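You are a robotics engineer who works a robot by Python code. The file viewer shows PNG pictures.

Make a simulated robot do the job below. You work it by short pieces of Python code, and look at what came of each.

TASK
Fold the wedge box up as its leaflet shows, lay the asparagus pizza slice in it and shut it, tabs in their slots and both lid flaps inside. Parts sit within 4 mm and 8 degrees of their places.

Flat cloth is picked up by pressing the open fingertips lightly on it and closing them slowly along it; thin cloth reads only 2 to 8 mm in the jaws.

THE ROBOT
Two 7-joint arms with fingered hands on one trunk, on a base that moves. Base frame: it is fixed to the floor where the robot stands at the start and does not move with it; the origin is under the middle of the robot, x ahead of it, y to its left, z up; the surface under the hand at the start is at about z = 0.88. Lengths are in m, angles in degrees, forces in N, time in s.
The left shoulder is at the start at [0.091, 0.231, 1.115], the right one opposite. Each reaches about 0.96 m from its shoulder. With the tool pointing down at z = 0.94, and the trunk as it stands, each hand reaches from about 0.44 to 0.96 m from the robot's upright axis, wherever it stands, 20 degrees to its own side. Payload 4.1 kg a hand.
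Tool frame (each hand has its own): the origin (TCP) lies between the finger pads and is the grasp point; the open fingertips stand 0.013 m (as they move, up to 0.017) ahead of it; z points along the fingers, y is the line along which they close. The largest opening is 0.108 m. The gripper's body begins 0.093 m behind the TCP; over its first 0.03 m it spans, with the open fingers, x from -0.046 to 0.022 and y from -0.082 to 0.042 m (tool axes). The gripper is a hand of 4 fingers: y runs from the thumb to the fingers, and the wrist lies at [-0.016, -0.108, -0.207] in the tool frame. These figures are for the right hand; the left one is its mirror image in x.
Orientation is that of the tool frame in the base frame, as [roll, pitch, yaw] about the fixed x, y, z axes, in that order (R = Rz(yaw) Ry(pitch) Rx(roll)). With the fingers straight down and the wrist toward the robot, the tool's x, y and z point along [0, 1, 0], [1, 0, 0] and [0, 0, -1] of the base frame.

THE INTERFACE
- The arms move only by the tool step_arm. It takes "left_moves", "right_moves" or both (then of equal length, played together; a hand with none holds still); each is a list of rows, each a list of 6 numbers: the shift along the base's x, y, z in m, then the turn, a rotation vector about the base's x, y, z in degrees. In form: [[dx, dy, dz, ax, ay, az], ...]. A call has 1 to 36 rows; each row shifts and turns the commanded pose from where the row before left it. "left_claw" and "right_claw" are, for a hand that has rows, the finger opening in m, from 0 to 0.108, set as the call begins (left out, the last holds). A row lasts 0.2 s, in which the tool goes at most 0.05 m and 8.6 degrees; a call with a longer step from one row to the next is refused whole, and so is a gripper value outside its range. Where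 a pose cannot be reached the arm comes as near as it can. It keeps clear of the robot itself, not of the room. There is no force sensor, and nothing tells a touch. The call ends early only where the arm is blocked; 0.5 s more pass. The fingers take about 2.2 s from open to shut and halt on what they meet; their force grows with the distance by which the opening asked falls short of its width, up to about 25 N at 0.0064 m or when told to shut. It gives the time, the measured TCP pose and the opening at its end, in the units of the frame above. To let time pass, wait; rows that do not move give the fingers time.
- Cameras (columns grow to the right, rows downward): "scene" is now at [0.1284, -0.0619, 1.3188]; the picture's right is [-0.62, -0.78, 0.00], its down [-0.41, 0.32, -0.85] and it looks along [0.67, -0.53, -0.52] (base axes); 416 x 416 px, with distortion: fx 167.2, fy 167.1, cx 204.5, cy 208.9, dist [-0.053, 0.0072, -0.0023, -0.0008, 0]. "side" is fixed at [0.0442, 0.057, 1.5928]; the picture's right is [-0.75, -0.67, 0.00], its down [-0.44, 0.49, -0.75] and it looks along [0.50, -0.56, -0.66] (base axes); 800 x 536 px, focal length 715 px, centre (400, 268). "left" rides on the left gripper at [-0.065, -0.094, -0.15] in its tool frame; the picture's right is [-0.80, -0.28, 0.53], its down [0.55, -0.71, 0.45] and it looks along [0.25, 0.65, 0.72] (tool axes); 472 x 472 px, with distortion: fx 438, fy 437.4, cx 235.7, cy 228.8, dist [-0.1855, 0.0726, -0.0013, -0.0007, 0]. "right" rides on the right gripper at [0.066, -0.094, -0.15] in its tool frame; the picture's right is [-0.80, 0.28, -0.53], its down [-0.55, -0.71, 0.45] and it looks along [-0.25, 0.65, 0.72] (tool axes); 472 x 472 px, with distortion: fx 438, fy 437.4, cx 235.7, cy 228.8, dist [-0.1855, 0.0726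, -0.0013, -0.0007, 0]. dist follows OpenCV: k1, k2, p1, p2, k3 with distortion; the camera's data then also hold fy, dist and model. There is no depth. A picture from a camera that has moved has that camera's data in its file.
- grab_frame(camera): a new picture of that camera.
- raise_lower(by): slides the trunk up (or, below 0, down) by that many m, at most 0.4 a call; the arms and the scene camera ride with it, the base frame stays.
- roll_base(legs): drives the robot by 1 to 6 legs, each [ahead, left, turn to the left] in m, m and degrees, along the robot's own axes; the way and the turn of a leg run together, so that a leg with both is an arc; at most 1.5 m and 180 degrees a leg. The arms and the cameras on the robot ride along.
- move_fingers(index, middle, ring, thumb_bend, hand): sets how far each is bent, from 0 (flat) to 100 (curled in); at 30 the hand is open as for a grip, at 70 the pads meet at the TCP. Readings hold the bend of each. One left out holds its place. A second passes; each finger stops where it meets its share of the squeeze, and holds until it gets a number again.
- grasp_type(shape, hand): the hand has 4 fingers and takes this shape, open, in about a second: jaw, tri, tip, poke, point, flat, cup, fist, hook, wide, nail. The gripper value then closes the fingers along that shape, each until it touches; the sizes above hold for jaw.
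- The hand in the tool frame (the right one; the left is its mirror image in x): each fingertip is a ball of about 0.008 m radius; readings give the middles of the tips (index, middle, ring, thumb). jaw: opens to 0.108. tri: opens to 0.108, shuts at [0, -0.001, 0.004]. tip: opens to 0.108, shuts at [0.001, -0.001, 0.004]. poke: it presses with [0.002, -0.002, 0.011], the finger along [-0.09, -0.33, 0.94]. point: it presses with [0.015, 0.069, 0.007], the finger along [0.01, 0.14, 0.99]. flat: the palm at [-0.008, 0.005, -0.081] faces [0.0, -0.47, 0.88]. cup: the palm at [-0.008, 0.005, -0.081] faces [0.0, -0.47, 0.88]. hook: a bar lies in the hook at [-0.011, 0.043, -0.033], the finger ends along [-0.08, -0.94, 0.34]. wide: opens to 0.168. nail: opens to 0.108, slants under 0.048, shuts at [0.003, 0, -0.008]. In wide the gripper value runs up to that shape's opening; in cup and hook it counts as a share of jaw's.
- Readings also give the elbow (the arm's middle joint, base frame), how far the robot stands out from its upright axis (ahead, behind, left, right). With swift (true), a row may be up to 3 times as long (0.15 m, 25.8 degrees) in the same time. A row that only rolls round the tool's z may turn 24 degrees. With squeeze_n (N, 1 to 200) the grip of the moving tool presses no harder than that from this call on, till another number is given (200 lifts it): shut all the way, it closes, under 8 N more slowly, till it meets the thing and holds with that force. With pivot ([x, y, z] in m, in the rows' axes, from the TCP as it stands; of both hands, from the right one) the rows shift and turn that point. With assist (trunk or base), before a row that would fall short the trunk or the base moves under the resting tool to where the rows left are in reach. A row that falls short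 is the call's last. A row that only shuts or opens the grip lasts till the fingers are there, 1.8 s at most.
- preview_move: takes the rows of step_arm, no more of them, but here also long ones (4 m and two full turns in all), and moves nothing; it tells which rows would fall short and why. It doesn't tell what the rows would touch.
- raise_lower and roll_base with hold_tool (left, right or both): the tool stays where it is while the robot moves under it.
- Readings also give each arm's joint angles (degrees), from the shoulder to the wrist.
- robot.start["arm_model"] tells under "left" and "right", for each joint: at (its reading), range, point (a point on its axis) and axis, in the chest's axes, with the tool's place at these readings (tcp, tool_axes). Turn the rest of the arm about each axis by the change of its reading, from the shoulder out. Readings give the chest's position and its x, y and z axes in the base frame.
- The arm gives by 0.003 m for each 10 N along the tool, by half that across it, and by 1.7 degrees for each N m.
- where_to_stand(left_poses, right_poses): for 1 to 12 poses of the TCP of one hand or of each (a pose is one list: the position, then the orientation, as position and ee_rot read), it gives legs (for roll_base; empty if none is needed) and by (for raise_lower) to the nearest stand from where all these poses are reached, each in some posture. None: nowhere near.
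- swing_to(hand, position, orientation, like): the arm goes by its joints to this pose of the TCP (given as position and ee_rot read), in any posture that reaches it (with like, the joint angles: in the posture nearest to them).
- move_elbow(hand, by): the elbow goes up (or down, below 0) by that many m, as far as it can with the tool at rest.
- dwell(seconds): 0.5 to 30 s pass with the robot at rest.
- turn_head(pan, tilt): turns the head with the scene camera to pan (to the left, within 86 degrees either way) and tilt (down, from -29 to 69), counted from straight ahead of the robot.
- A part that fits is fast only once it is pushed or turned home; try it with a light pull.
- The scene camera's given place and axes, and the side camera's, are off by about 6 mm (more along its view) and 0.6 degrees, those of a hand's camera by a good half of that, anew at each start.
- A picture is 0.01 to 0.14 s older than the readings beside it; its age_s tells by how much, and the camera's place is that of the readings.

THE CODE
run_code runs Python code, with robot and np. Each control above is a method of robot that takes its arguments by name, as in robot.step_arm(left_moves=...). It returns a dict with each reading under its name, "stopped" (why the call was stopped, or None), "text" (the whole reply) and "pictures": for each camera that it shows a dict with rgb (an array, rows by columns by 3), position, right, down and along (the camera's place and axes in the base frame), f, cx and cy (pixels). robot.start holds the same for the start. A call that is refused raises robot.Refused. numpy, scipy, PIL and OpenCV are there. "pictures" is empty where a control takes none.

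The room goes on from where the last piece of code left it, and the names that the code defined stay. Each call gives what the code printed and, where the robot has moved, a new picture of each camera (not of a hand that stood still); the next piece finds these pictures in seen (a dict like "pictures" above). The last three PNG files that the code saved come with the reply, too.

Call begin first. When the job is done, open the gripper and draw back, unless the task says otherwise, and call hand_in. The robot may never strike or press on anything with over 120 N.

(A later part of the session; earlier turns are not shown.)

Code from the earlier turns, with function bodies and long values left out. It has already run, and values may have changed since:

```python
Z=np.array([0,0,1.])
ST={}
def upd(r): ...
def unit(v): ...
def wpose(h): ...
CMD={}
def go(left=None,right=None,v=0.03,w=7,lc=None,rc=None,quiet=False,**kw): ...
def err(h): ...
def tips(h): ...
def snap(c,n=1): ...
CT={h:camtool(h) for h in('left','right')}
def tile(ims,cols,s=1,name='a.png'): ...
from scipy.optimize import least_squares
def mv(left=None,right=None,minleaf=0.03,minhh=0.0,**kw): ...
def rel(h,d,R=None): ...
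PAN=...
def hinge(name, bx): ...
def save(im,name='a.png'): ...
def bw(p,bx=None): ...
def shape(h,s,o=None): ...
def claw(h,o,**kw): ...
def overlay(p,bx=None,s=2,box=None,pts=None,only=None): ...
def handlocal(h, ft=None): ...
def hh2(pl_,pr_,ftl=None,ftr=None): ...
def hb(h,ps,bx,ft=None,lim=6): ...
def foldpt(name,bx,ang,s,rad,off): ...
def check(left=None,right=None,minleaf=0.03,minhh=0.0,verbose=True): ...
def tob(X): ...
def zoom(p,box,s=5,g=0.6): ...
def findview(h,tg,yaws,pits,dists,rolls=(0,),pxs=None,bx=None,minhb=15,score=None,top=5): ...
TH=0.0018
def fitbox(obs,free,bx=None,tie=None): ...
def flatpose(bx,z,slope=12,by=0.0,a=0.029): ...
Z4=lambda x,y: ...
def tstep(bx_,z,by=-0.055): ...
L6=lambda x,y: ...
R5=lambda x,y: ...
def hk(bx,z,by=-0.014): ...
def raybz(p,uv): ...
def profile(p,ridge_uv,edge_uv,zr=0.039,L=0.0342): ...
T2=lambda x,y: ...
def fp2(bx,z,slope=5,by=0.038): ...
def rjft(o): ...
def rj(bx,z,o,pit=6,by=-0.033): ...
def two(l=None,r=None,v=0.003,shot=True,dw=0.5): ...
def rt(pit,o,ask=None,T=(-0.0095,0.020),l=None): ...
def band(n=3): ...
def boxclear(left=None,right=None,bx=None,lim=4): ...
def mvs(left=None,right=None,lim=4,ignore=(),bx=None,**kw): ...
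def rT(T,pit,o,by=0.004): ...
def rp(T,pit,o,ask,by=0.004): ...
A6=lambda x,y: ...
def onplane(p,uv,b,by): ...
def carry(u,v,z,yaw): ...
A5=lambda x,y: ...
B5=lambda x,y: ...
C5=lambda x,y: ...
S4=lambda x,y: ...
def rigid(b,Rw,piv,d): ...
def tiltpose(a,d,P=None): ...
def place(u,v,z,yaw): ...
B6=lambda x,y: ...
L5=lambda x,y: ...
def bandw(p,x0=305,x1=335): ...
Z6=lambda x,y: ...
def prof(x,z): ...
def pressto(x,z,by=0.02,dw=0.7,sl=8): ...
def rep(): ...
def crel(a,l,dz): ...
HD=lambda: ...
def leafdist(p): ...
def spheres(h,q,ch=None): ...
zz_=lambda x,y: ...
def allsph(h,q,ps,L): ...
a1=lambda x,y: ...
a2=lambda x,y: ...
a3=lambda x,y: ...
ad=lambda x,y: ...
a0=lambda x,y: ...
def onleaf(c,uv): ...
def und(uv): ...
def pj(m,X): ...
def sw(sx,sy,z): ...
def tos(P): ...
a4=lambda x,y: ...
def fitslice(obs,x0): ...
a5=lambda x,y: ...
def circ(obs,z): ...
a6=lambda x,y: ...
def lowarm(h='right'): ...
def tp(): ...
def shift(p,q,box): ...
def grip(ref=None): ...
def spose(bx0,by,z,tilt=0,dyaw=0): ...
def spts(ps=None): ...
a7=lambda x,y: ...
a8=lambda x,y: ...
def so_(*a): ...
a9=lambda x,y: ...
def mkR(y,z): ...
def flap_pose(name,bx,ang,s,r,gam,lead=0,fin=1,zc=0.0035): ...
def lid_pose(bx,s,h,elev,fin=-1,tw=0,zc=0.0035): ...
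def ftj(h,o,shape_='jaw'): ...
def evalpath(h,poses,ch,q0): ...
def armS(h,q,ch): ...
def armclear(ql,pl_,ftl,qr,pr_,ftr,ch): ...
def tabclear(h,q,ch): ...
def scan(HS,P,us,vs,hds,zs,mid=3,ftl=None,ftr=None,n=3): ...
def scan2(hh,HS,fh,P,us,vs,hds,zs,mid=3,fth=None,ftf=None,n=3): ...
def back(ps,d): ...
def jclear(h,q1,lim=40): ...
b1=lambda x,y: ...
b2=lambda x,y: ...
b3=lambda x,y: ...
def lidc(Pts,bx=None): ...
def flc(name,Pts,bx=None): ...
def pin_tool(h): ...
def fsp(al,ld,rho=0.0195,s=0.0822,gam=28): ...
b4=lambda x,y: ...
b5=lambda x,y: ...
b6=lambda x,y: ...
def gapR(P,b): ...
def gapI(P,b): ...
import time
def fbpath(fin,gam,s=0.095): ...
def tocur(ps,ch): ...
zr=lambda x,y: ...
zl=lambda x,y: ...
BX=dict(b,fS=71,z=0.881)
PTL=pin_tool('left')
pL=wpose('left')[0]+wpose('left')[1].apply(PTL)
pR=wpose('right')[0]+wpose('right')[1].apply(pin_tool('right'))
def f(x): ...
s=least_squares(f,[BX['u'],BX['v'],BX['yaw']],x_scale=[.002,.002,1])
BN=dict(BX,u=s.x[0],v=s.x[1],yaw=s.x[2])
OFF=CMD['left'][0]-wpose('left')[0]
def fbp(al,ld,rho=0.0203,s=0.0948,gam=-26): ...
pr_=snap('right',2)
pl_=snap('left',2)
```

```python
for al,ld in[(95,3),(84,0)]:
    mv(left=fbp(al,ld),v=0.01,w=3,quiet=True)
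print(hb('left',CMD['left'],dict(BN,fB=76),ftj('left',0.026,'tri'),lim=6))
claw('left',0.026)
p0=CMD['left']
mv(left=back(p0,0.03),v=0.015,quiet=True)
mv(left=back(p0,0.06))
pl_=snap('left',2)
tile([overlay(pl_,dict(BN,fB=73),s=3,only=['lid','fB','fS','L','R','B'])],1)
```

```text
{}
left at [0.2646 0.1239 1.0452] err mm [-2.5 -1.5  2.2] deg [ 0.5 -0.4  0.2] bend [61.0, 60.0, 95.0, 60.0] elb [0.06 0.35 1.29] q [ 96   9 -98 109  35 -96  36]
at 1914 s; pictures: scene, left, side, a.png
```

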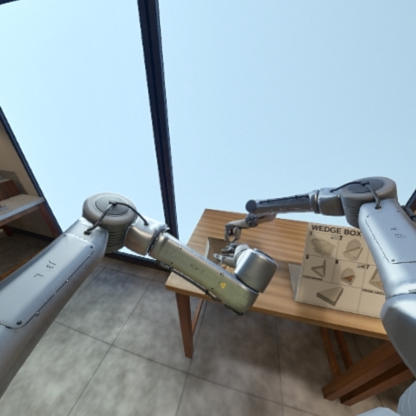

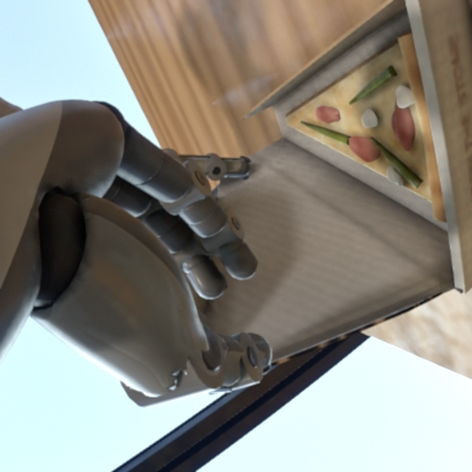

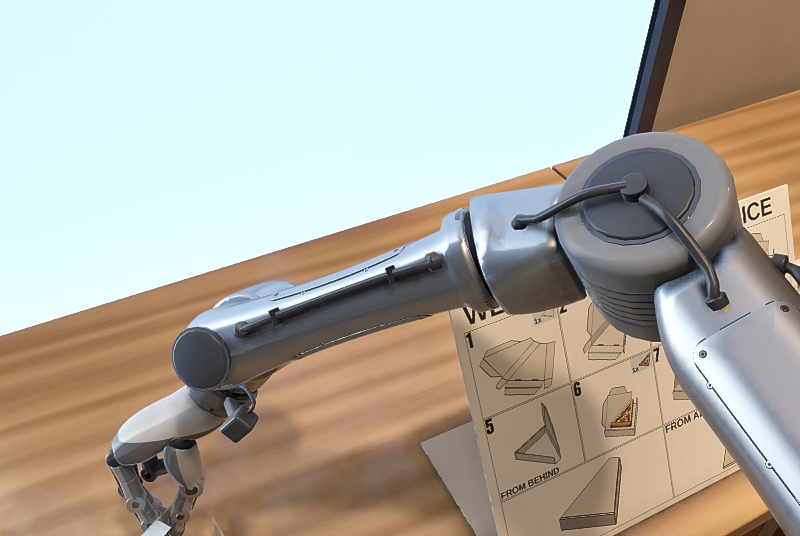

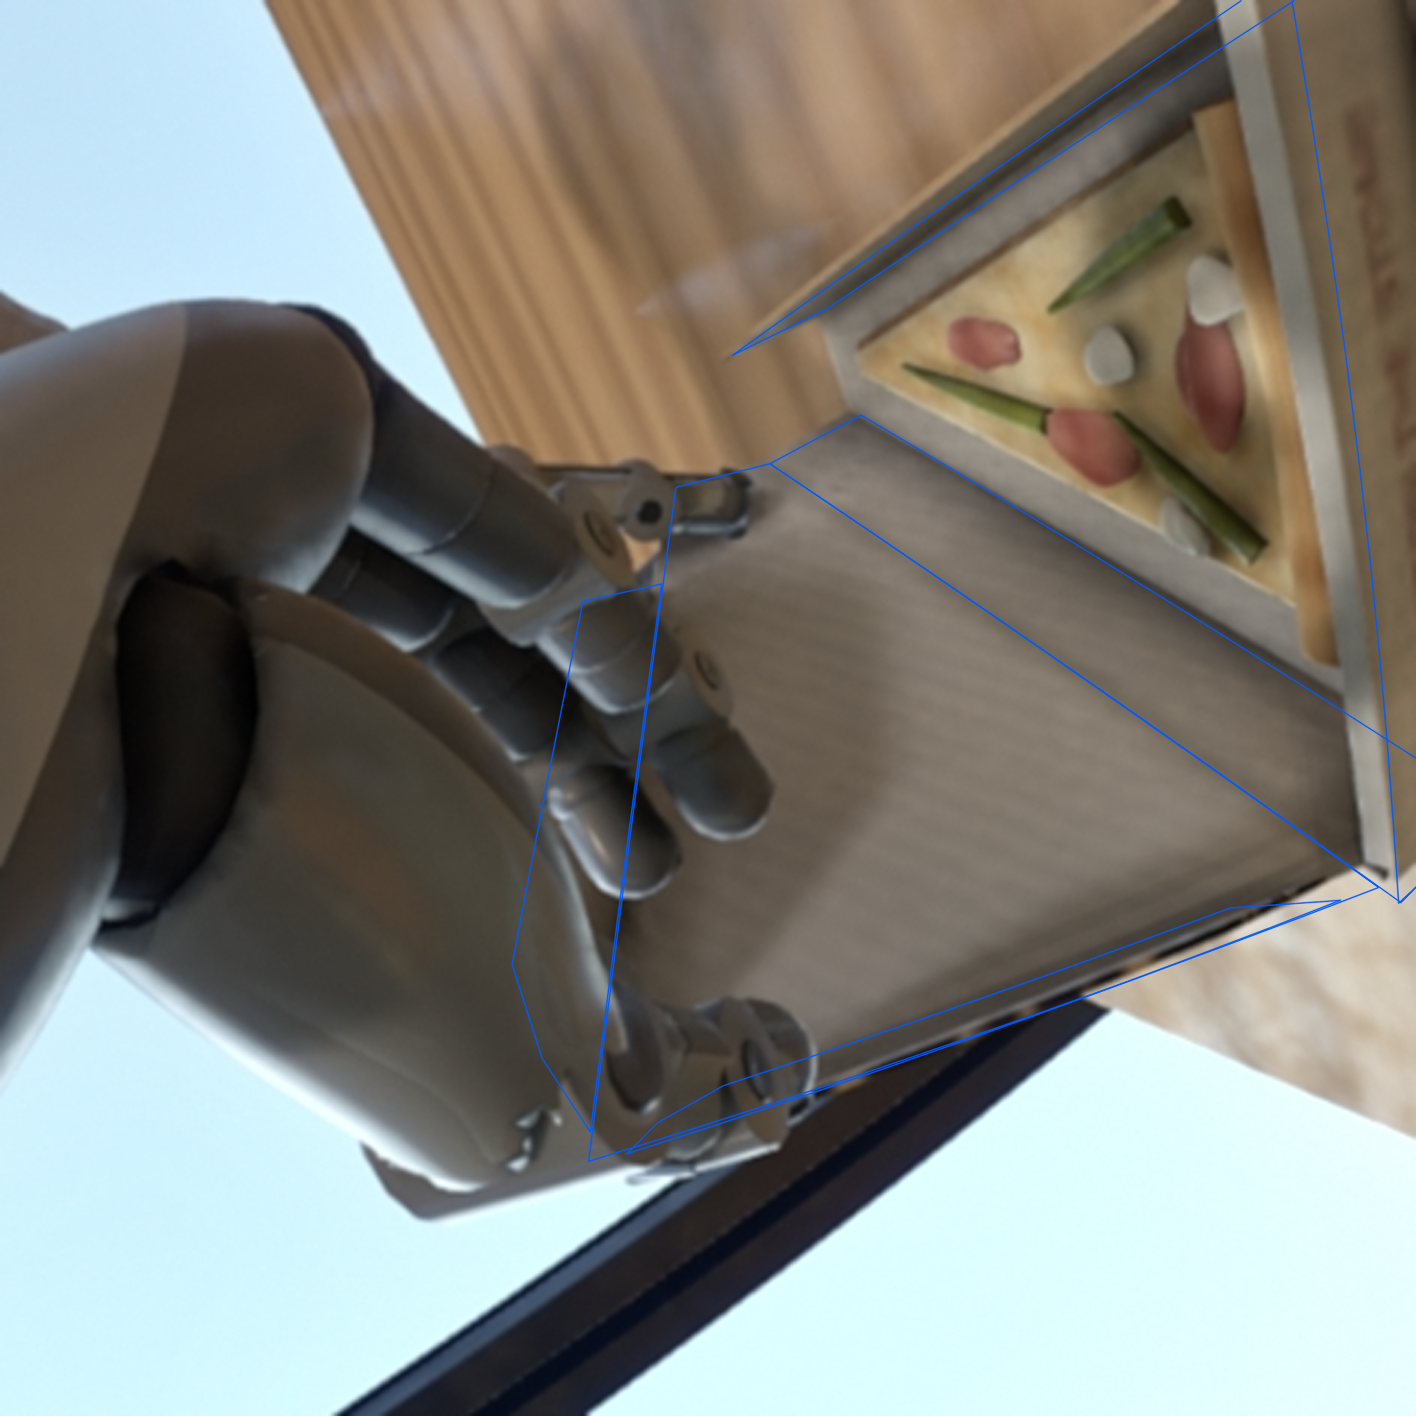

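```python
BX=dict(BN,fB=70)
V=findview('left',bw([0.04,0.04,0.09]),[-60,-45,-30,-15,0],[0,15,30,45],[0.27,0.32],rolls=(0,-25,25),minhb=20,score=lambda c:-abs(tob(c)[1]-0.0)-0.5*abs(tob(c)[2]-0.3),top=6)
print(boxclear(V[0][7],None,BX,15));print(check(left=V[0][7]))
```

```text
(np.float64(-0.00674780872545832), 0, 0, 0, 0.27, None, array([-0.1103, -0.0015,  0.3104]))
(np.float64(-0.017407484975604667), -30, 15, 25, 0.32, None, array([-0.2242, -0.0004,  0.266 ]))
(np.float64(-0.024337326575039776), 0, 15, 0, 0.32, None, array([-0.1982, -0.0216,  0.2946]))
(np.float64(-0.028067579308399808), -30, 0, 25, 0.32, None, array([-0.1733, -0.0173,  0.3216]))
(np.float64(-0.030690869297689806), 0, 15, 0, 0.27, None, array([-0.161 , -0.012 ,  0.2626]))
(np.float64(-0.034849254785728354), 0, 0, 0, 0.32, None, array([-0.1381, -0.0092,  0.3512]))
{('left', 'fB'): (-9, 'f1m', '21/40')}
check ok leaf 0.218 hh 0.082 ik 0.0 {'left': [70, 32, -67, 121, 42, -87, 73]} 
True
at 1914 s; pictures: scene, side
```

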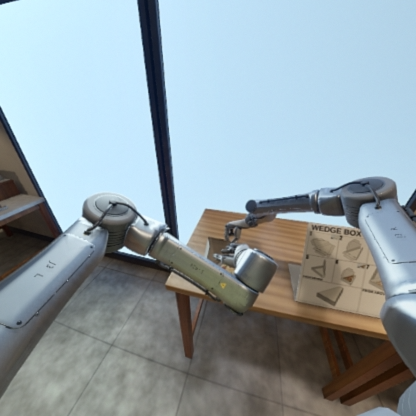

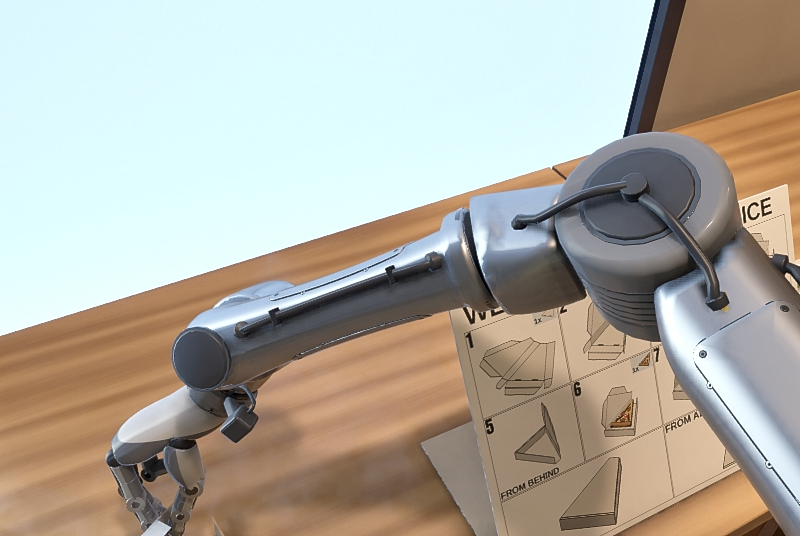

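```python
VL=V[5][7];print(VL[0])
mvs(left=rel('left',[-0.01,0,0.07]),lim=12)
mvs(left=(VL[0]+[0,0,0.03],VL[1]),lim=20)
mvs(left=VL,lim=15)
pl_=snap('left',2)
tile([overlay(pl_,BX,s=3,only=['lid','fB','fS','L','R','B'])],1)
```

```text
[0.2048 0.2111 1.083 ]
left at [0.2542 0.1247 1.1138] err mm [-2.9 -0.8  0.8] deg [ 0.5 -0.3  0.1] bend [61.0, 60.0, 95.0, 60.0] elb [0.05 0.35 1.33] q [100  12 -91 114  41 -99  33]
left at [0.2022 0.2108 1.1149] err mm [-2.6 -0.3  1.9] deg [0.2 0.4 0.4] bend [61.0, 60.0, 95.0, 60.0] elb [-0.04  0.52  1.21] q [ 74  33 -60 129  51 -97  76]
left at [0.2027 0.2099 1.0833] err mm [-2.2 -1.2  0.3] deg [0.6 0.5 0.3] bend [61.0, 60.0, 95.0, 60.0] elb [-0.04  0.52  1.19] q [ 71  33 -62 128  46 -95  75]
at 1919 s; pictures: scene, left, side, a.png
```

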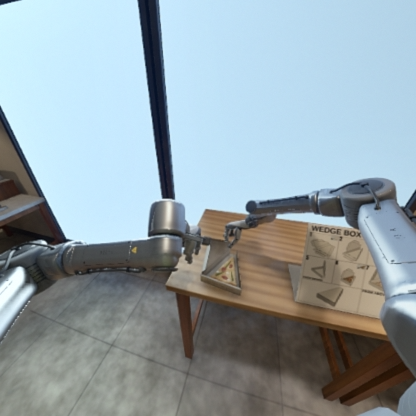

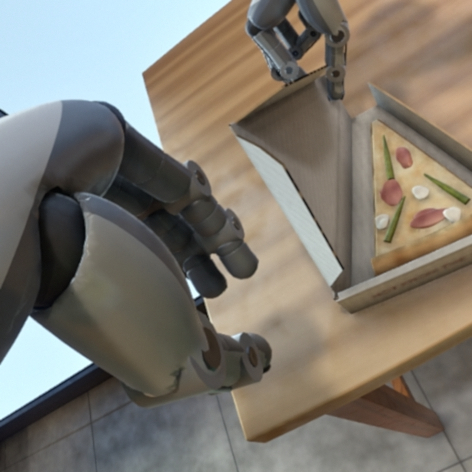

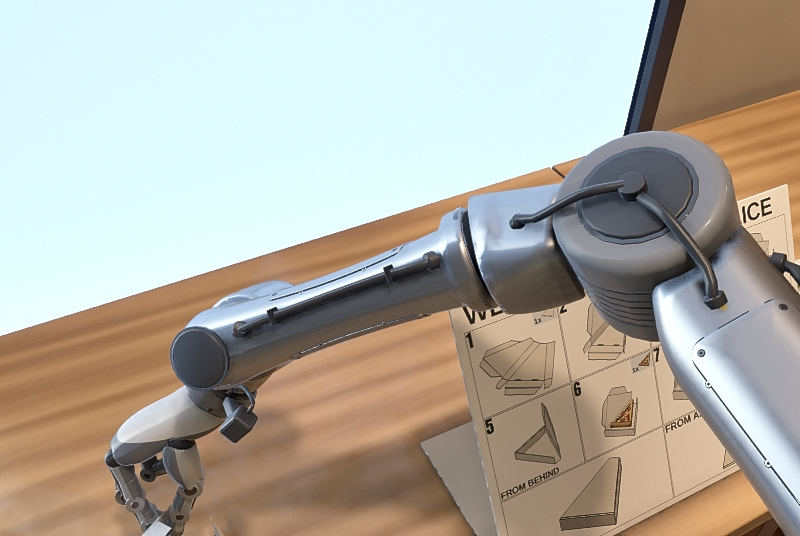

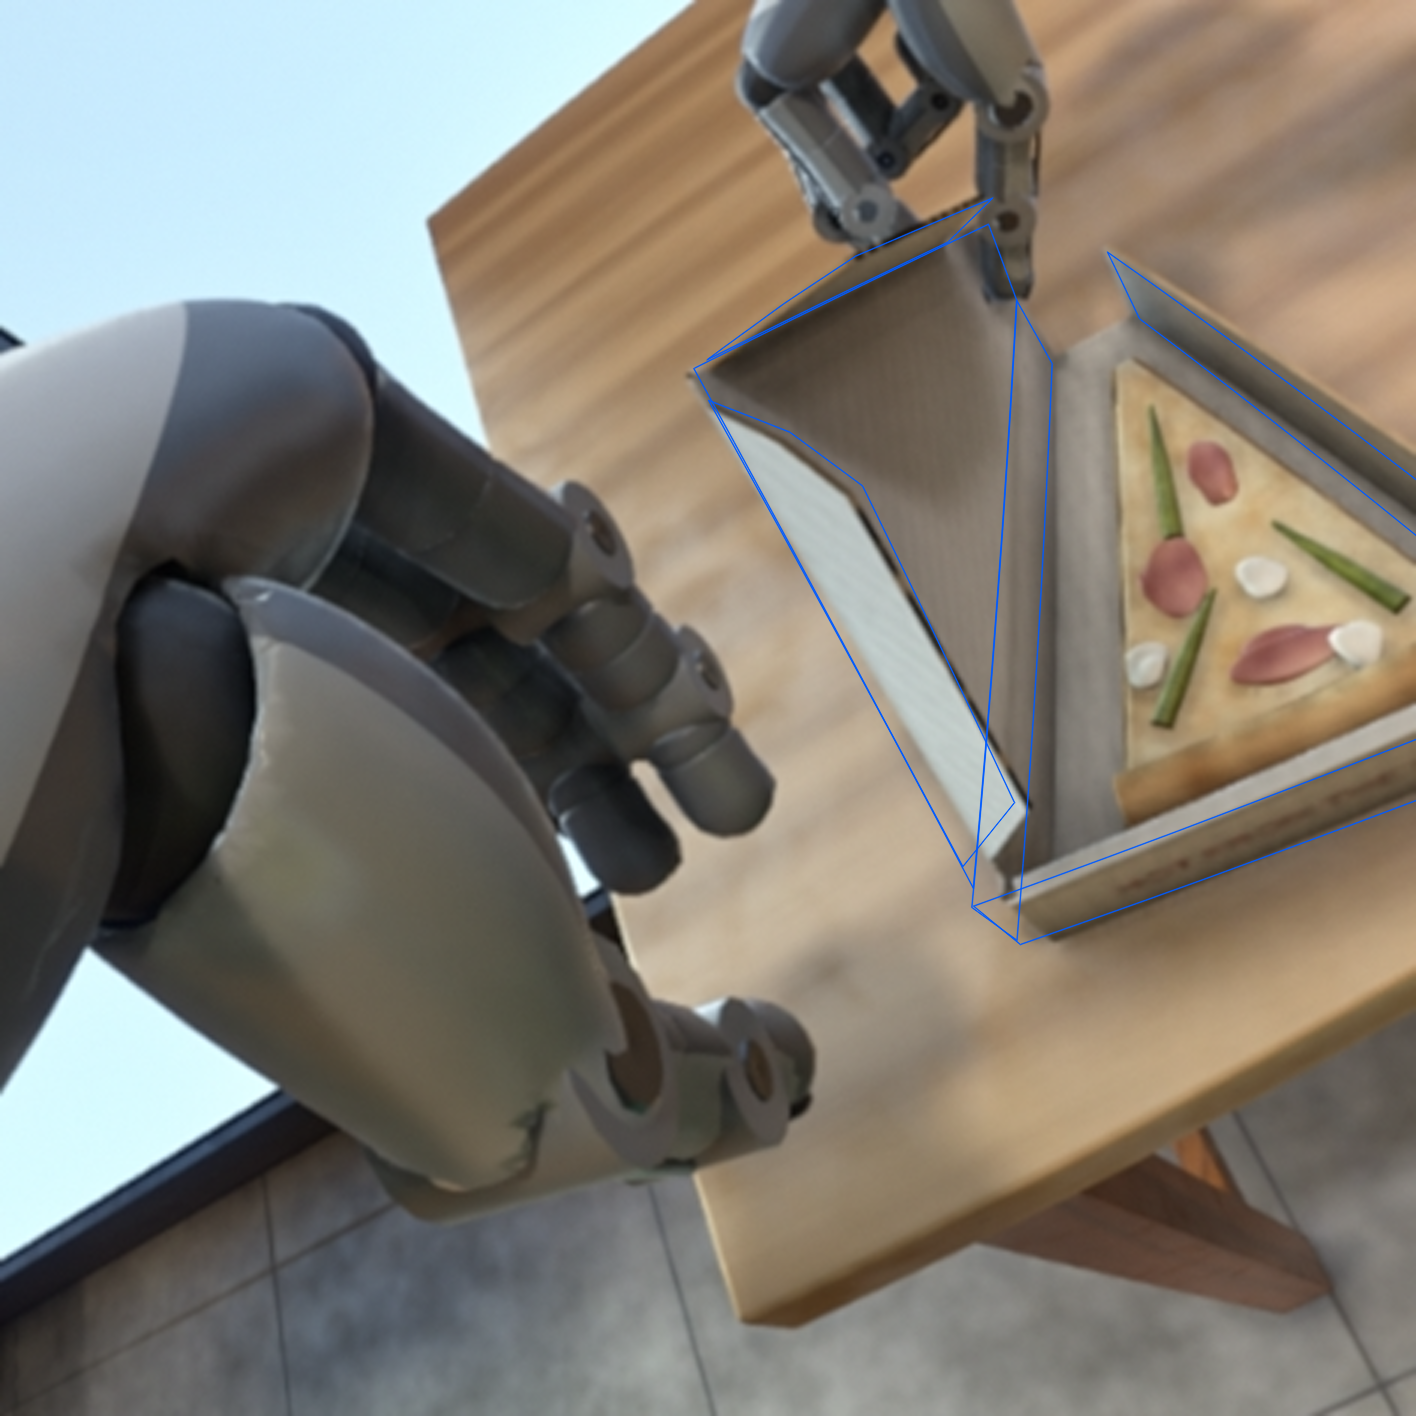

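```python
claw('right',0.032)
p0=CMD['right']
mv(right=back(p0,0.03),v=0.015,quiet=True)
mv(right=back(p0,0.075))
pl_=snap('left',3);pr_=snap('right',3)
save(zoom(pl_,(215,60,472,330),5,0.7))
save(overlay(pr_,BX,s=3,only=['lid','fB','fS','L','R','B'],box=(0,100,260,472)),'b.png')
```

```text
right at [0.4673 0.0978 1.0126] err mm [ 0.6 -2.5  0.7] deg [-0.2 -0.1 -0.1] bend [58.0, 58.0, 95.0, 58.0] elb [ 0.25 -0.23  1.34] q [  89   61 -100   78  139  -37  -19]
at 1923 s; pictures: scene, right, side, a.png, b.png
```

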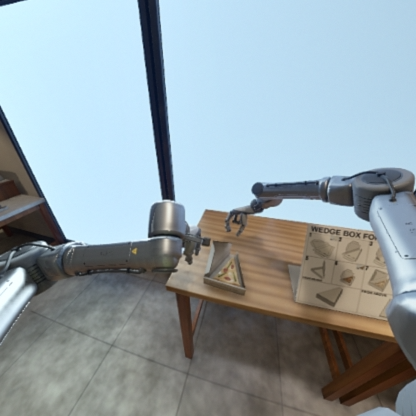

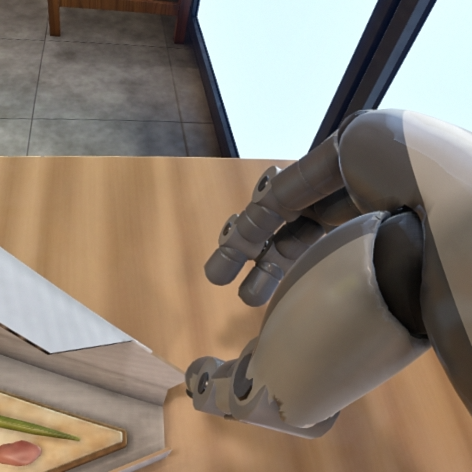

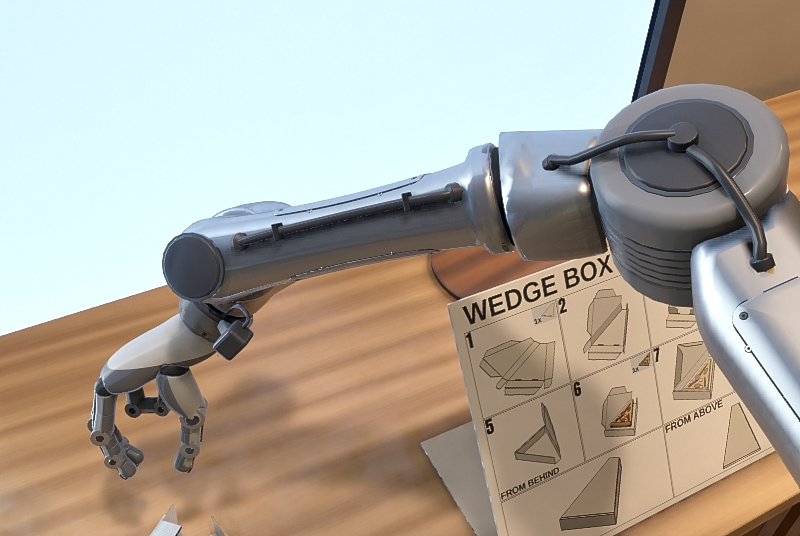

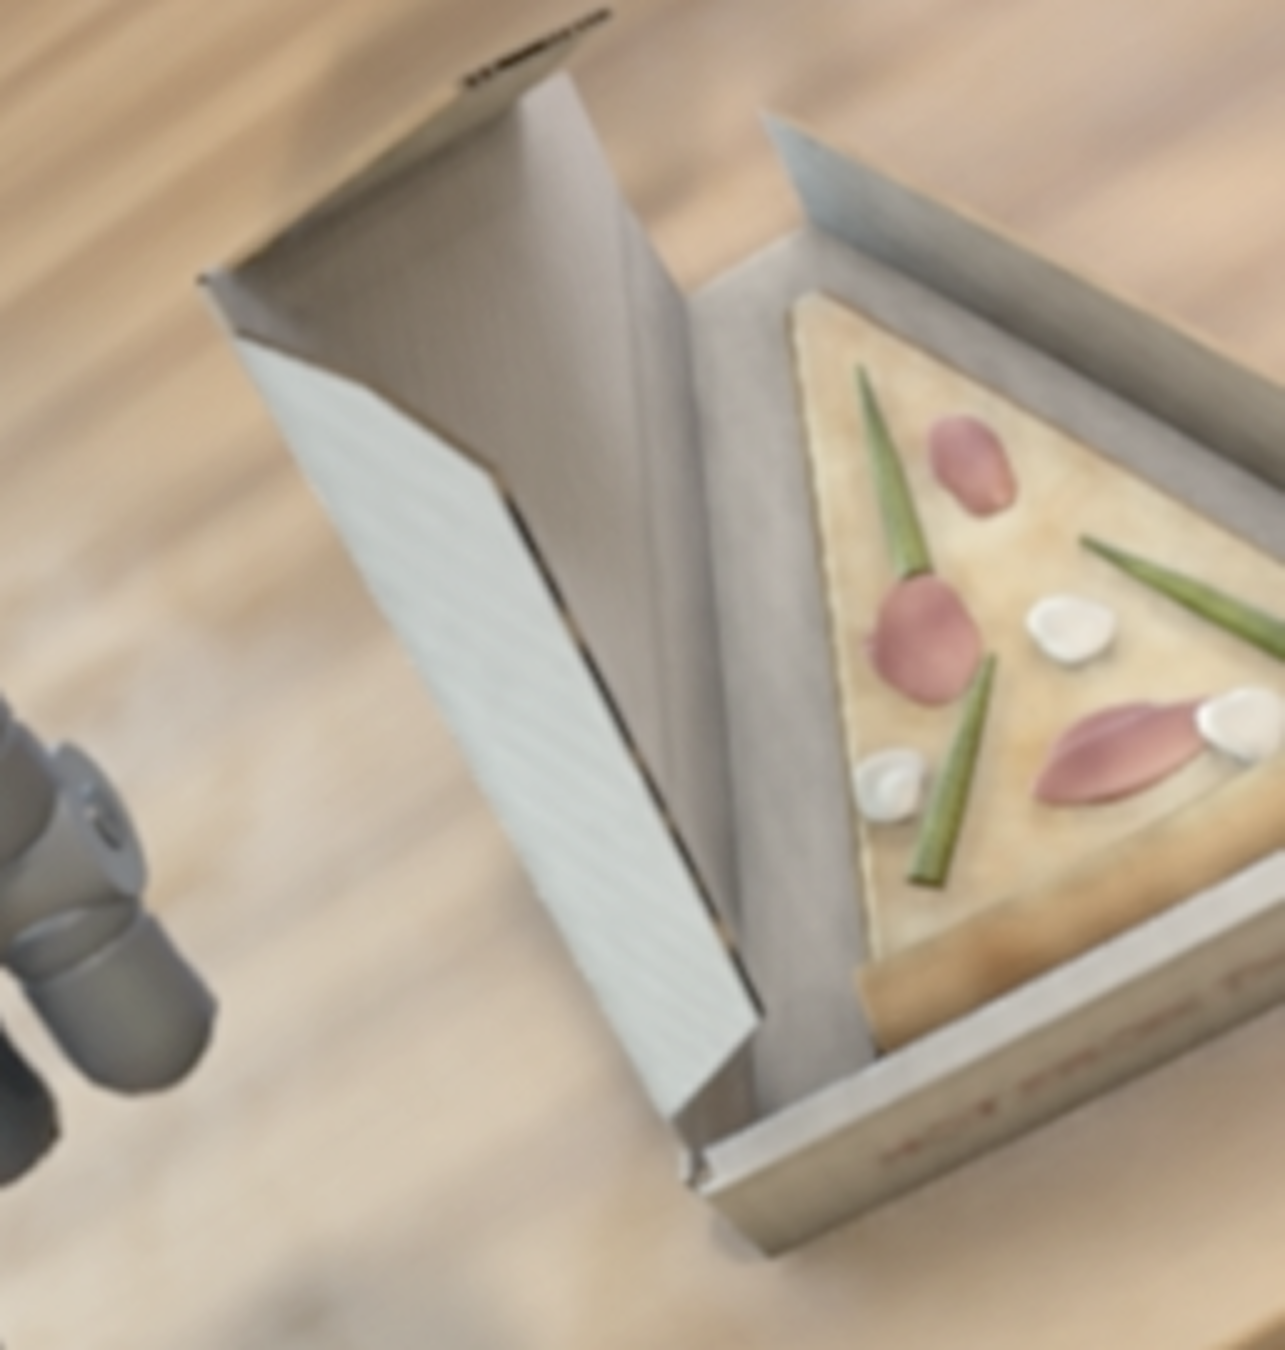

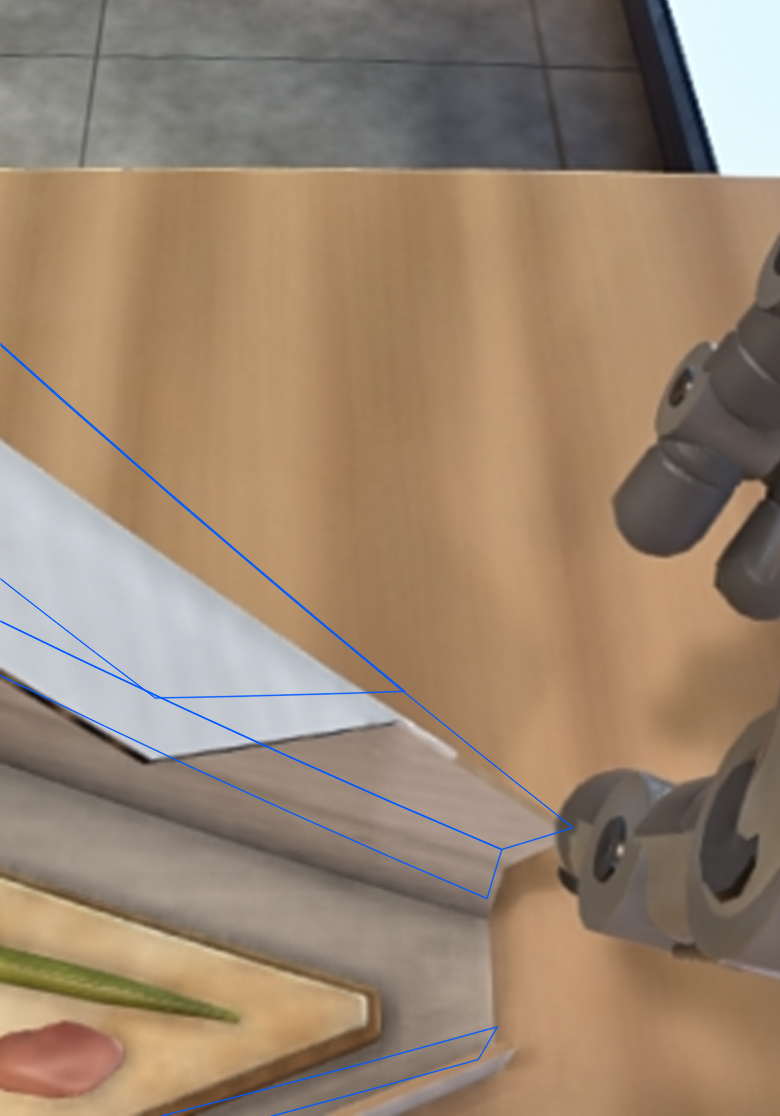

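```python
z5=lambda x,y:((x+.5)/5-.5+215,(y+.5)/5-.5+60);z3=lambda x,y:((x+.5)/3-.5,(y+.5)/3-.5+100)
obL=[(pl_,'lid',2,z5(207,280)),(pl_,'lid',1,z5(566,73)),(pl_,'L',1,z5(620,195)),(pl_,'L',0,z5(690,302)),(pl_,'R',0,z5(810,229)),(pl_,'R',1,z5(760,110)),(pl_,'fS',1,z5(612,16)),(pl_,'fS',2,z5(470,86)),(pl_,'fB','o0',z5(236,338)),(pl_,'fB','o1',z5(358,387)),(pl_,'fB','o2',z5(492,480)),(pl_,'fB','o3',z5(758,1020)),(pl_,'fB','o4',z5(673,1116)),(pl_,'B','o3',z5(704,1194)),(pl_,'B','o0',z5(768,1255))]
obR=[(pr_,'L',0,z3(489,916)),(pr_,'L',1,z3(504,868)),(pr_,'R',1,z3(515,1047)),(pr_,'fS','o1',z3(150,759)),(pr_,'fS','o0',z3(396,720))]
bL=fitbox(obL,['u','v','z','yaw','lid','fS','fB'])
b=fitbox(obL+obR,['u','v','z','yaw','lid','fS','fB'])
b2=fitbox(obL+obR,['u','v','z','yaw','lid','fS','fB','L','R'])
```

```text
{'u': 0.2509, 'v': 0.1008, 'z': 0.8772, 'yaw': -4.879, 'lid': -0.9051, 'fS': 74.2815, 'fB': 59.969} res [ 0.9 -1.1  0.3  1.1  0.3  1.3 -2.1  0.7  1.2 -1.8  0.6  0.2  0.5  0.3 -0.7 -0.1 -1.4 -0.3  1.4  0.4 -0.7 -0.  -0.6 -0.6 -0.4  1.4  0.2 -0.9  0.8
  0.2]
{'u': 0.2468, 'v': 0.1012, 'z': 0.8805, 'yaw': -5.4958, 'lid': -0.938, 'fS': 76.0835, 'fB': 61.3549} res [ 0.1 -1.7  2.3 -0.3  2.2  0.2 -0.1 -0.1  3.7 -2.5  3.  -0.9  3.1 -0.   0.8  0.2 -2.1 -0.7  1.3  0.1 -0.2 -0.2  0.2  0.9 -0.4  3.4  0.2  1.3  0.9
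  2.4 -0.7 -1.4 -0.8 -1.3  0.7 -1.6  1.5 -0.9  3.7 -1.8]
{'u': 0.2469, 'v': 0.1015, 'z': 0.8806, 'yaw': -5.4705, 'lid': -2.1798, 'fS': 76.0562, 'fB': 61.1726, 'L': 91.078, 'R': 89.6975} res [-0.  -1.7  2.5 -0.4  2.5  0.1 -0.4  0.   3.4 -2.4  2.8 -0.9  3.2 -0.2  0.7  0.2 -2.2 -0.6  1.2  0.1 -0.3 -0.1  0.5  0.9  0.1  3.3 -0.1  1.4  0.6
  2.4 -0.6 -1.9 -0.9 -0.7  1.  -1.9  1.3 -0.7  3.6 -1.5]
at 1923 s; pictures: none, as the robot has not moved
```

```python
BX=dict(b,u=0.2485,z=0.8795,yaw=-5.3,fS=73,fB=61)
mvs(right=rel('right',[0,-0.02,0.05]),lim=15)
shape('right','tip');shape('left','tip')
FT={'left':{},'right':{}}
for o in (0.1,0.085,0.07,0.06,0.05,0.04,0.03):
    go(left=(None,None),right=(None,None),lc=o,rc=o,quiet=True,squeeze_n=200);upd(robot.dwell(seconds=1.0))
    for h in FT: FT[h][o]=np.array(ST[h+'_fingertips'])
    print(o,ST['right_opening'],ST['right_bend'],np.round(FT['right'][o]*1000,1).tolist(),np.round(FT['left'][o][[0,3]]*1000,1).tolist())
S,N=handlocal('right',FT['right'][0.05]);print([(n,np.round(s*1000).astype(int).tolist()) for n,s in zip(N,S)][:60])
```

```text
right at [0.4676 0.0787 1.0624] err mm [ 0.8 -1.6  0.5] deg [-0.2 -0.1 -0.1] bend [58.0, 58.0, 95.0, 58.0] elb [ 0.23 -0.26  1.37] q [  94   65 -101   80  140  -41  -18]
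0.1 0.0987 [33.0, 93.0, 95.0, 33.0] [[-0.1, 56.8, 3.9], [-10.0, -3.6, -51.2], [-26.7, -8.7, -59.9], [-7.4, -57.3, 2.6]] [[0.0, 52.9, 5.2], [7.1, -58.5, 1.6]]
0.085 0.0884 [38.0, 93.0, 95.0, 37.0] [[0.2, 50.4, 5.6], [-10.0, -3.6, -51.2], [-26.7, -8.7, -59.9], [-6.3, -49.8, 3.3]] [[0.0, 49.0, 4.4], [6.3, -50.2, 3.2]]
0.07 0.073 [44.0, 93.0, 95.0, 42.0] [[-0.5, 42.0, 5.5], [-10.3, -4.5, -50.1], [-26.7, -8.7, -59.9], [-4.8, -43.5, 2.6]] [[-0.3, 42.8, 4.2], [5.2, -42.7, 3.7]]
0.06 0.0611 [47.0, 93.0, 95.0, 47.0] [[0.3, 38.2, 4.6], [-9.8, -4.3, -51.1], [-27.1, -7.7, -58.7], [-3.5, -37.8, 3.2]] [[-0.3, 36.6, 4.4], [5.1, -38.3, 2.8]]
0.05 0.0508 [51.0, 93.0, 95.0, 51.0] [[0.1, 31.9, 4.0], [-10.2, -2.9, -49.8], [-27.1, -7.7, -58.7], [-3.5, -32.3, 3.8]] [[0.9, 33.9, 4.6], [2.9, -32.7, 3.4]]
0.04 0.0416 [55.0, 93.0, 95.0, 54.0] [[-0.1, 28.3, 4.3], [-10.1, -3.0, -51.4], [-26.4, -8.0, -59.8], [-2.0, -27.7, 3.5]] [[-0.2, 27.0, 3.5], [2.6, -28.0, 2.9]]
0.03 0.0315 [58.0, 93.0, 95.0, 58.0] [[0.0, 23.5, 3.7], [-8.7, -3.7, -51.1], [-26.4, -8.0, -59.8], [-0.5, -22.7, 2.4]] [[0.2, 23.3, 4.3], [1.3, -22.7, 2.5]]
[('f0p', [9, 33, -87, 10]), ('f0p', [8, 35, -77, 10]), ('f0p', [7, 37, -67, 10]), ('f0p', [6, 40, -57, 10]), ('f0p', [5, 42, -47, 10]), ('f0p', [4, 44, -37, 10]), ('f0m', [4, 44, -37, 9]), ('f0m', [3, 45, -28, 9]), ('f0m', [2, 45, -18, 9]), ('f0m', [2, 45, -9, 9]), ('f0d', [2, 45, -9, 8]), ('f0d', [1, 41, -4, 8]), ('f0d', [1, 36, 0, 8]), ('f0tip', [0, 32, 4, 8]), ('f1p', [-12, 36, -90, 10]), ('f1p', [-12, 36, -78, 10]), ('f1p', [-11, 35, -67, 10]), ('f1p', [-11, 35, -55, 10]), ('f1p', [-11, 34, -44, 10]), ('f1p', [-11, 34, -32, 10]), ('f1m', [-11, 34, -32, 9]), ('f1m', [-11, 24, -31, 9]), ('f1m', [-10, 13, -31, 9]), ('f1m', [-10, 3, -30, 9]), ('f1d', [-10, 3, -30, 8]), ('f1d', [-10,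 1, -37, 8]), ('f1d', [-10, -1, -43, 8]), ('f1tip', [-10, -3, -50, 8]), ('f2p', [-34, 30, -93, 10]), ('f2p', [-33, 29, -82, 10]), ('f2p', [-32, 28, -71, 10]), ('f2p', [-31, 27, -60, 10]), ('f2p', [-30, 26, -49, 10]), ('f2p', [-28, 25, -38, 10]), ('f2m', [-28, 25, -38, 9]), ('f2m', [-28, 14, -38, 9]), ('f2m', [-28, 4, -38, 9]), ('f2m', [-28, -6, -38, 9]), ('f2d', [-28, -6, -38, 8]), ('f2d', [-27, -7, -45, 8]), ('f2d', [-27, -7, -52, 8]), ('f2tip', [-27, -8, -59, 8]), ('tp', [4, -33, -107, 15]), ('tp', [3, -36, -96, 15]), ('tp', [3, -38, -86, 15]), ('tp', [2, -41, -75, 15]), ('tp', [1, -44, -64, 15]), ('tp', [0, -46, -54, 15]), ('tm', [0, -46, -54, 10]), ('tm', [0, -46, -42, 10]), ('tm', [-1, -45, -30, 10]), ('tm', [-2, -45, -18, 10]), ('td', [-2, -45, -18, 9]), ('td', [-2, -41, -11, 9]), ('td', [-3, -36, -3, 9]), ('ttip', [-4, -32, 4, 8]), ('palm', [6, 28, -94, 17]), ('palm', [4, 11, -102, 17]), ('palm', [3, -5, -109, 17]), ('palm', [1, -22, -117, 17])]
at 1942 s; pictures: scene, right, left, side
```

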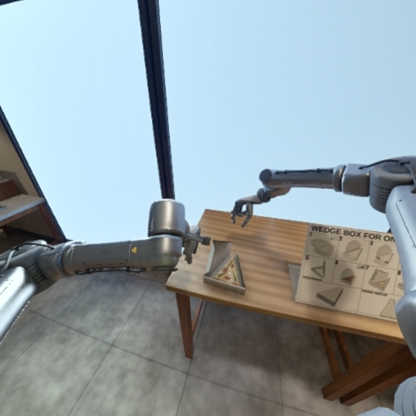

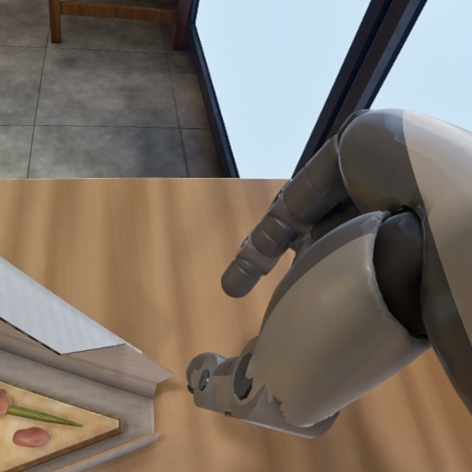

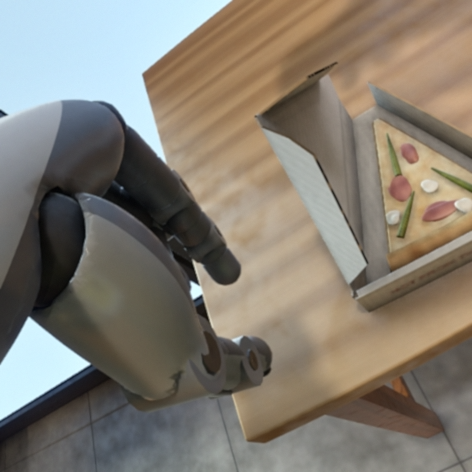

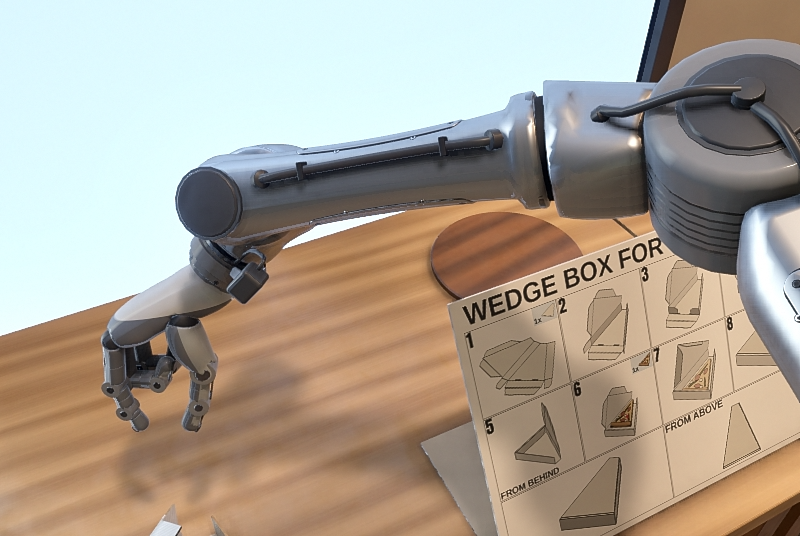

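```python
def fts(h,o,sh='tip'):
    if sh=='tip':
        f=np.array([[0,0.0078+o/2,0.0042],[-0.010,-0.0036,-0.051],[-0.0267,-0.008,-0.0595],[0.0012-0.088*o,-0.0078-o/2,0.003]])
    else:
        f=np.array([[0.009,0.0078+o/2,0.004],[-0.010,0.008+o/2,0.004],[-0.028,0.008+o/2,0],[0.0012-0.08*o,-0.0078-o/2,0.003]])
    if h=='left': f[:,0]*=-1
    return f
def two_tip(h,Tt,Ti,zdir,sh='tip'):
    d=np.linalg.norm(Ti-Tt)
    from scipy.optimize import brentq
    o=brentq(lambda o:np.linalg.norm(fts(h,o,sh)[0]-fts(h,o,sh)[3])-d,0,0.14);f=fts(h,o,sh)
    R=mkR(Ti-Tt,np.array(zdir,float))*mkR(f[0]-f[3],Z*1.0).inv()
    return ((Ti+Tt)/2-R.apply((f[0]+f[3])/2),R),o
RT=0.007
def cpinch(bx,aS,aB,c=0.042,r=0.018,beta=30,sh='jaw',cS=None,rS=None,mS=0,mB=0):
    Ti=foldpt('fS',bx,aS,(cS or c)-0.006,rS or r,-(TH+RT+mS));Tt=foldpt('fB',bx,aB,0.157-c,r,-(TH+RT+mB))
    o,a,out,n=hinge('lid',bx);y=unit(Ti-Tt);x=unit(np.cross(y,n))
    return two_tip('right',Tt,Ti,n*np.cos(np.radians(beta))+x*np.sin(np.radians(beta)),sh)
def backstop(bx,lean=40,s0=0.028,s1=0.125,z=0.021,m=0,sh='tip'):
    o,a,out,n=hinge('L',bx)
    if a@(bw([1,0,0],bx)-bw([0,0,0],bx))<0: o=o+a*0.2132;a=-a
    T=[o+a*s+out*z-n*(TH+RT+m) for s in(s0,s1)]
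    return two_tip('left',T[0],T[1],-Z*np.cos(np.radians(lean))+n*np.sin(np.radians(lean)),sh)
for sh in('jaw','tip'):
  for beta in(10,25,40):
    print(sh,beta)
    for phi,aS,aB in[(57,73,61),(45,99,97),(20,99,97),(13,99,97)]:
        bb=dict(BX,lid=90-phi,fS=aS,fB=aB);ps,o=cpinch(bb,aS,aB,beta=beta,sh=sh);ft=fts('right',o,sh)
        print('  ',phi,round(o,4),np.round(ps[1].apply(Z),2),hb('right',ps,bb,ft,lim=3),[hh2(backstop(bb,l)[0],ps,fts('left',0.08),ft)[0] for l in(30,45,60)])
for l in(30,45,60):
    ps,o=backstop(BX,l);print(l,o,ps[0],hb('left',ps,dict(BX,lid=33),fts('left',o),lim=5))
```

```text
jaw 10
   57 0.0577 [-0.28 -0.67 -0.68] {'fS': {'f0tip': 1}, 'fB': {'ttip': 1}} [-59, -13, -23]
   45 0.0432 [-0.18 -0.55 -0.81] {'fS': {'f0tip': 1}, 'fB': {'ttip': 1, 'td': 3}} [-26, -23, -4]
   20 0.0432 [-0.02 -0.19 -0.98] {'fS': {'f0tip': 1}, 'fB': {'ttip': 1, 'td': 3}} [-20, 21, 65]
   13 0.0432 [ 0.03 -0.08 -1.  ] {'fS': {'f0tip': 1}, 'fB': {'ttip': 1, 'td': 3}, 'B': {'ttip': -1}, 'I': {'ttip': 1}} [-4, 40, 84]
jaw 25
   57 0.0577 [-0.14 -0.52 -0.84] {'fS': {'f0tip': 1}, 'fB': {'ttip': 1}} [-36, -13, 10]
   45 0.0432 [-0.03 -0.38 -0.93] {'fS': {'f0tip': 1}, 'fB': {'ttip': 1}} [-15, -8, 37]
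   20 0.0432 [ 0.14  0.01 -0.99] {'fS': {'f0tip': 1}, 'fB': {'ttip': 1}} [18, 64, 110]
   13 0.0432 [ 0.19  0.12 -0.97] {'fS': {'f0tip': 1}, 'fB': {'ttip': 1}, 'B': {'ttip': -1}, 'I': {'ttip': 1}} [38, 85, 114]
jaw 40
   57 0.0577 [ 0.01 -0.33 -0.94] {'fS': {'f0tip': 1, 'f1tip': 3}, 'fB': {'ttip': 1}} [4, 17, 55]
   45 0.0432 [ 0.13 -0.17 -0.98] {'fS': {'f0tip': 1}, 'fB': {'ttip': 1}} [2, 37, 84]
   20 0.0432 [ 0.3   0.22 -0.93] {'fS': {'f0tip': 1}, 'fB': {'ttip': 1}} [64, 110, 117]
   13 0.0432 [ 0.34  0.32 -0.88] {'fS': {'f0tip': 1}, 'fB': {'ttip': 1}, 'B': {'ttip': -1}, 'I': {'ttip': 1}} [84, 115, 115]
tip 10
   57 0.0587 [-0.28 -0.68 -0.68] {'fS': {'f0tip': 1}, 'fB': {'ttip': 1}} [-50, -18, -29]
   45 0.0442 [-0.18 -0.56 -0.81] {'fS': {'f0tip': 1}, 'fB': {'ttip': 1}} [-30, -36, -1]
   20 0.0442 [-0.02 -0.19 -0.98] {'fS': {'f0tip': 1}, 'fB': {'ttip': 1}} [-21, 25, 70]
   13 0.0442 [ 0.03 -0.08 -1.  ] {'fS': {'f0tip': 1}, 'fB': {'ttip': 1}, 'B': {'ttip': -1}, 'I': {'ttip': 1}} [-1, 44, 89]
tip 25
   57 0.0587 [-0.14 -0.52 -0.84] {'fS': {'f0tip': 1}, 'fB': {'ttip': 1}} [-37, -16, 12]
   45 0.0442 [-0.03 -0.38 -0.93] {'lid': {'f1m': 0, 'f1d': 1}, 'fS': {'f1m': 1, 'f0tip': 1, 'f1d': 2}, 'fB': {'ttip': 1, 'f1m': 2, 'f1d': 3}} [-21, -4, 42]
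   20 0.0442 [ 0.15  0.01 -0.99] {'lid': {'f1m': 0, 'f1d': 1}, 'fS': {'f1m': 1, 'f0tip': 1, 'f1d': 2}, 'fB': {'ttip': 1, 'f1m': 2, 'f1d': 3}} [23, 69, 115]
   13 0.0442 [ 0.19  0.12 -0.97] {'lid': {'f1m': 0, 'f1d': 1}, 'fS': {'f1m': 1, 'f0tip': 1, 'f1d': 2}, 'fB': {'ttip': 1, 'f1m': 2, 'f1d': 3}, 'B': {'ttip': -1}, 'I': {'ttip': 1}} [43, 89, 115]
tip 40
   57 0.0587 [ 0.01 -0.33 -0.94] {'lid': {'f1m': 0, 'f1d': 1}, 'fS': {'f0tip': 1}, 'fB': {'ttip': 1}} [6, 18, 57]
   45 0.0442 [ 0.13 -0.17 -0.98] {'lid': {'f1m': -7, 'f1d': -6}, 'fS': {'f1m': -4, 'f1d': -3, 'f0tip': 1}, 'fB': {'f1m': -2, 'f1d': -1, 'ttip': 1}} [5, 42, 88]
   20 0.0442 [ 0.3   0.21 -0.93] {'lid': {'f1m': -7, 'f1d': -6}, 'fS': {'f1m': -4, 'f1d': -3, 'f0tip': 1}, 'fB': {'f1m': -2, 'f1d': -1, 'ttip': 1}} [68, 115, 117]
   13 0.0442 [ 0.34  0.31 -0.88] {'lid': {'f1m': -7, 'f1d': -6}, 'fS': {'f1m': -4, 'f1d': -3, 'f0tip': 1}, 'fB': {'f1m': -2, 'f1d': -1, 'ttip': 1}, 'B': {'ttip': -1}, 'I': {'ttip': 1}} [89, 115, 115]
30 0.0812101195664684 [0.3311 0.1636 0.9051] {'L': {'ttip': 1, 'f0tip': 1, 'td': 3}, 'lid': {'td': 5}}
45 0.0812101195664684 [0.3315 0.1647 0.9051] {'L': {'ttip': 1, 'f0tip': 1, 'f0d': 4}}
60 0.0812101195664684 [0.332  0.1658 0.9049] {'L': {'f0tip': 1, 'ttip': 1}}
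at 1942 s; pictures: none, as the robot has not moved
```

```python
def wallpt(name,bx,s,z,off):
    o,a,out,n=hinge(name,bx);L=np.linalg.norm(PAN[name][1][1]-PAN[name][1][0])
    if a@(bw([1,0,0],bx)-bw([0,0,0],bx))<0: o=o+a*L;a=-a
    return o+a*s+out*z-n*off,n
def backstop(bx,lean=52,s0=0.014,s1=0.118,z0=0.016,z1=0.024,m=0,h='left',sh='tip'):
    w='L' if h=='left' else 'R'
    T0,n=wallpt(w,bx,s0,z0,TH+RT+m);T1,n=wallpt(w,bx,s1,z1,TH+RT+m)
    return two_tip(h,T0,T1,-Z*np.cos(np.radians(lean))+n*np.sin(np.radians(lean)),sh)
def lidpush(bx,phi,lean,m=0,s0=0.04,s1=0.14,h=0.072):
    bb=dict(bx,lid=90-phi);o,a,out,n=hinge('lid',bb);nL=hinge('L',bx)[3]
    T=[o+a*s+out*h-n*(TH+RT+m) for s in(s0,s1)]
    return two_tip('left',T[0],T[1],-Z*np.cos(np.radians(lean))+nL*np.sin(np.radians(lean)),'tip')
BS,oBS=backstop(BX);print(oBS,hb('left',BS,dict(BX,lid=33),fts('left',oBS),lim=8),tob(BS[0]+BS[1].apply(CT['left'][0])))
PP=[cpinch(dict(BX,lid=90-phi),99,97,beta=40)[0] for phi in(57,50,42,34,26,19,13)]
t0=time.time()
r_=scan2('left',BS,'right',PP,[-0.42,-0.32],[0.0,0.12,0.24,0.36],[-15,5,25],[1.15,1.255],fth=fts('left',oBS),ftf=fts('right',0.043,'jaw'),n=2)
for x in [x for x in r_ if x[2]>0.02][:10]: print(x)
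print(time.time()-t0)
```

```text
0.08849211018928835 {'L': {'f0tip': 1, 'ttip': 1, 'f0d': 5}, 'lid': {'f0tip': 6, 'f0d': 7}} [-0.0069  0.1762  0.1652]
(19, 31, 0.033, 0.122, 0.149, -0.42, 0.36, -15, 1.15, [121, 25, -128, 92, 76, -72, 117], [102, 51, -122, 106, 39, -46, 153], [95, 40, -116, 86, 124, 11, 49])
(14, 38, 0.033, 0.122, 0.149, -0.42, 0.36, -15, 1.255, [81, 26, -70, 72, -150, 99, -99], [57, 44, -55, 86, -145, 65, -80], [80, 35, -109, 77, 114, 10, 47])
(12, 31, 0.033, 0.122, 0.149, -0.42, 0.36, -15, 1.15, [91, 30, -70, 73, -141, 103, -102], [66, 49, -54, 90, -136, 72, -82], [95, 40, -116, 86, 124, 11, 49])
(10, 33, 0.033, 0.122, 0.149, -0.42, 0.24, -15, 1.255, [84, 11, -67, 63, -154, 105, -97], [59, 31, -55, 88, -154, 77, -74], [78, 49, -114, 86, 91, 17, 65])
(9, 35, 0.033, 0.122, 0.149, -0.42, 0.36, 5, 1.15, [89, 60, -79, 93, -131, 106, -90], [65, 82, -68, 106, -129, 63, -64], [82, 12, -79, 57, 113, -21, 31])
(6, 40, 0.026, 0.122, 0.149, -0.42, 0.12, -15, 1.15, [98, -3, -61, 45, -151, 109, -102], [71, 20, -53, 87, -151, 92, -70], [59, 70, -68, 94, 124, -21, 19])
(6, 49, 0.033, 0.122, 0.149, -0.42, 0.24, -15, 1.15, [93, 15, -66, 64, -146, 109, -101], [67, 35, -52, 92, -145, 84, -75], [80, 59, -98, 95, 105, 0, 50])
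(5, 17, 0.033, 0.122, 0.149, -0.32, 0.36, 25, 1.15, [96, 96, -96, 126, -121, 110, -72], [87, 125, -108, 134, -137, 57, -49], [89, -6, -85, 61, 111, -17, 38])
(5, 7, 0.023, 0.122, 0.149, -0.32, 0.36, 25, 1.255, [82, 89, -98, 125, -129, 105, -60], [65, 109, -105, 132, -159, 57, -22], [74, -16, -75, 43, 110, -25, 15])
(3, 48, 0.033, 0.122, 0.149, -0.32, 0.36, -15, 1.255, [78, 34, -70, 96, -148, 112, -89], [52, 54, -56, 108, -148, 72, -70], [71, 43, -94, 78, -116, -1, -95])
15.671277523040771
at 1942 s; pictures: none, as the robot has not moved
```

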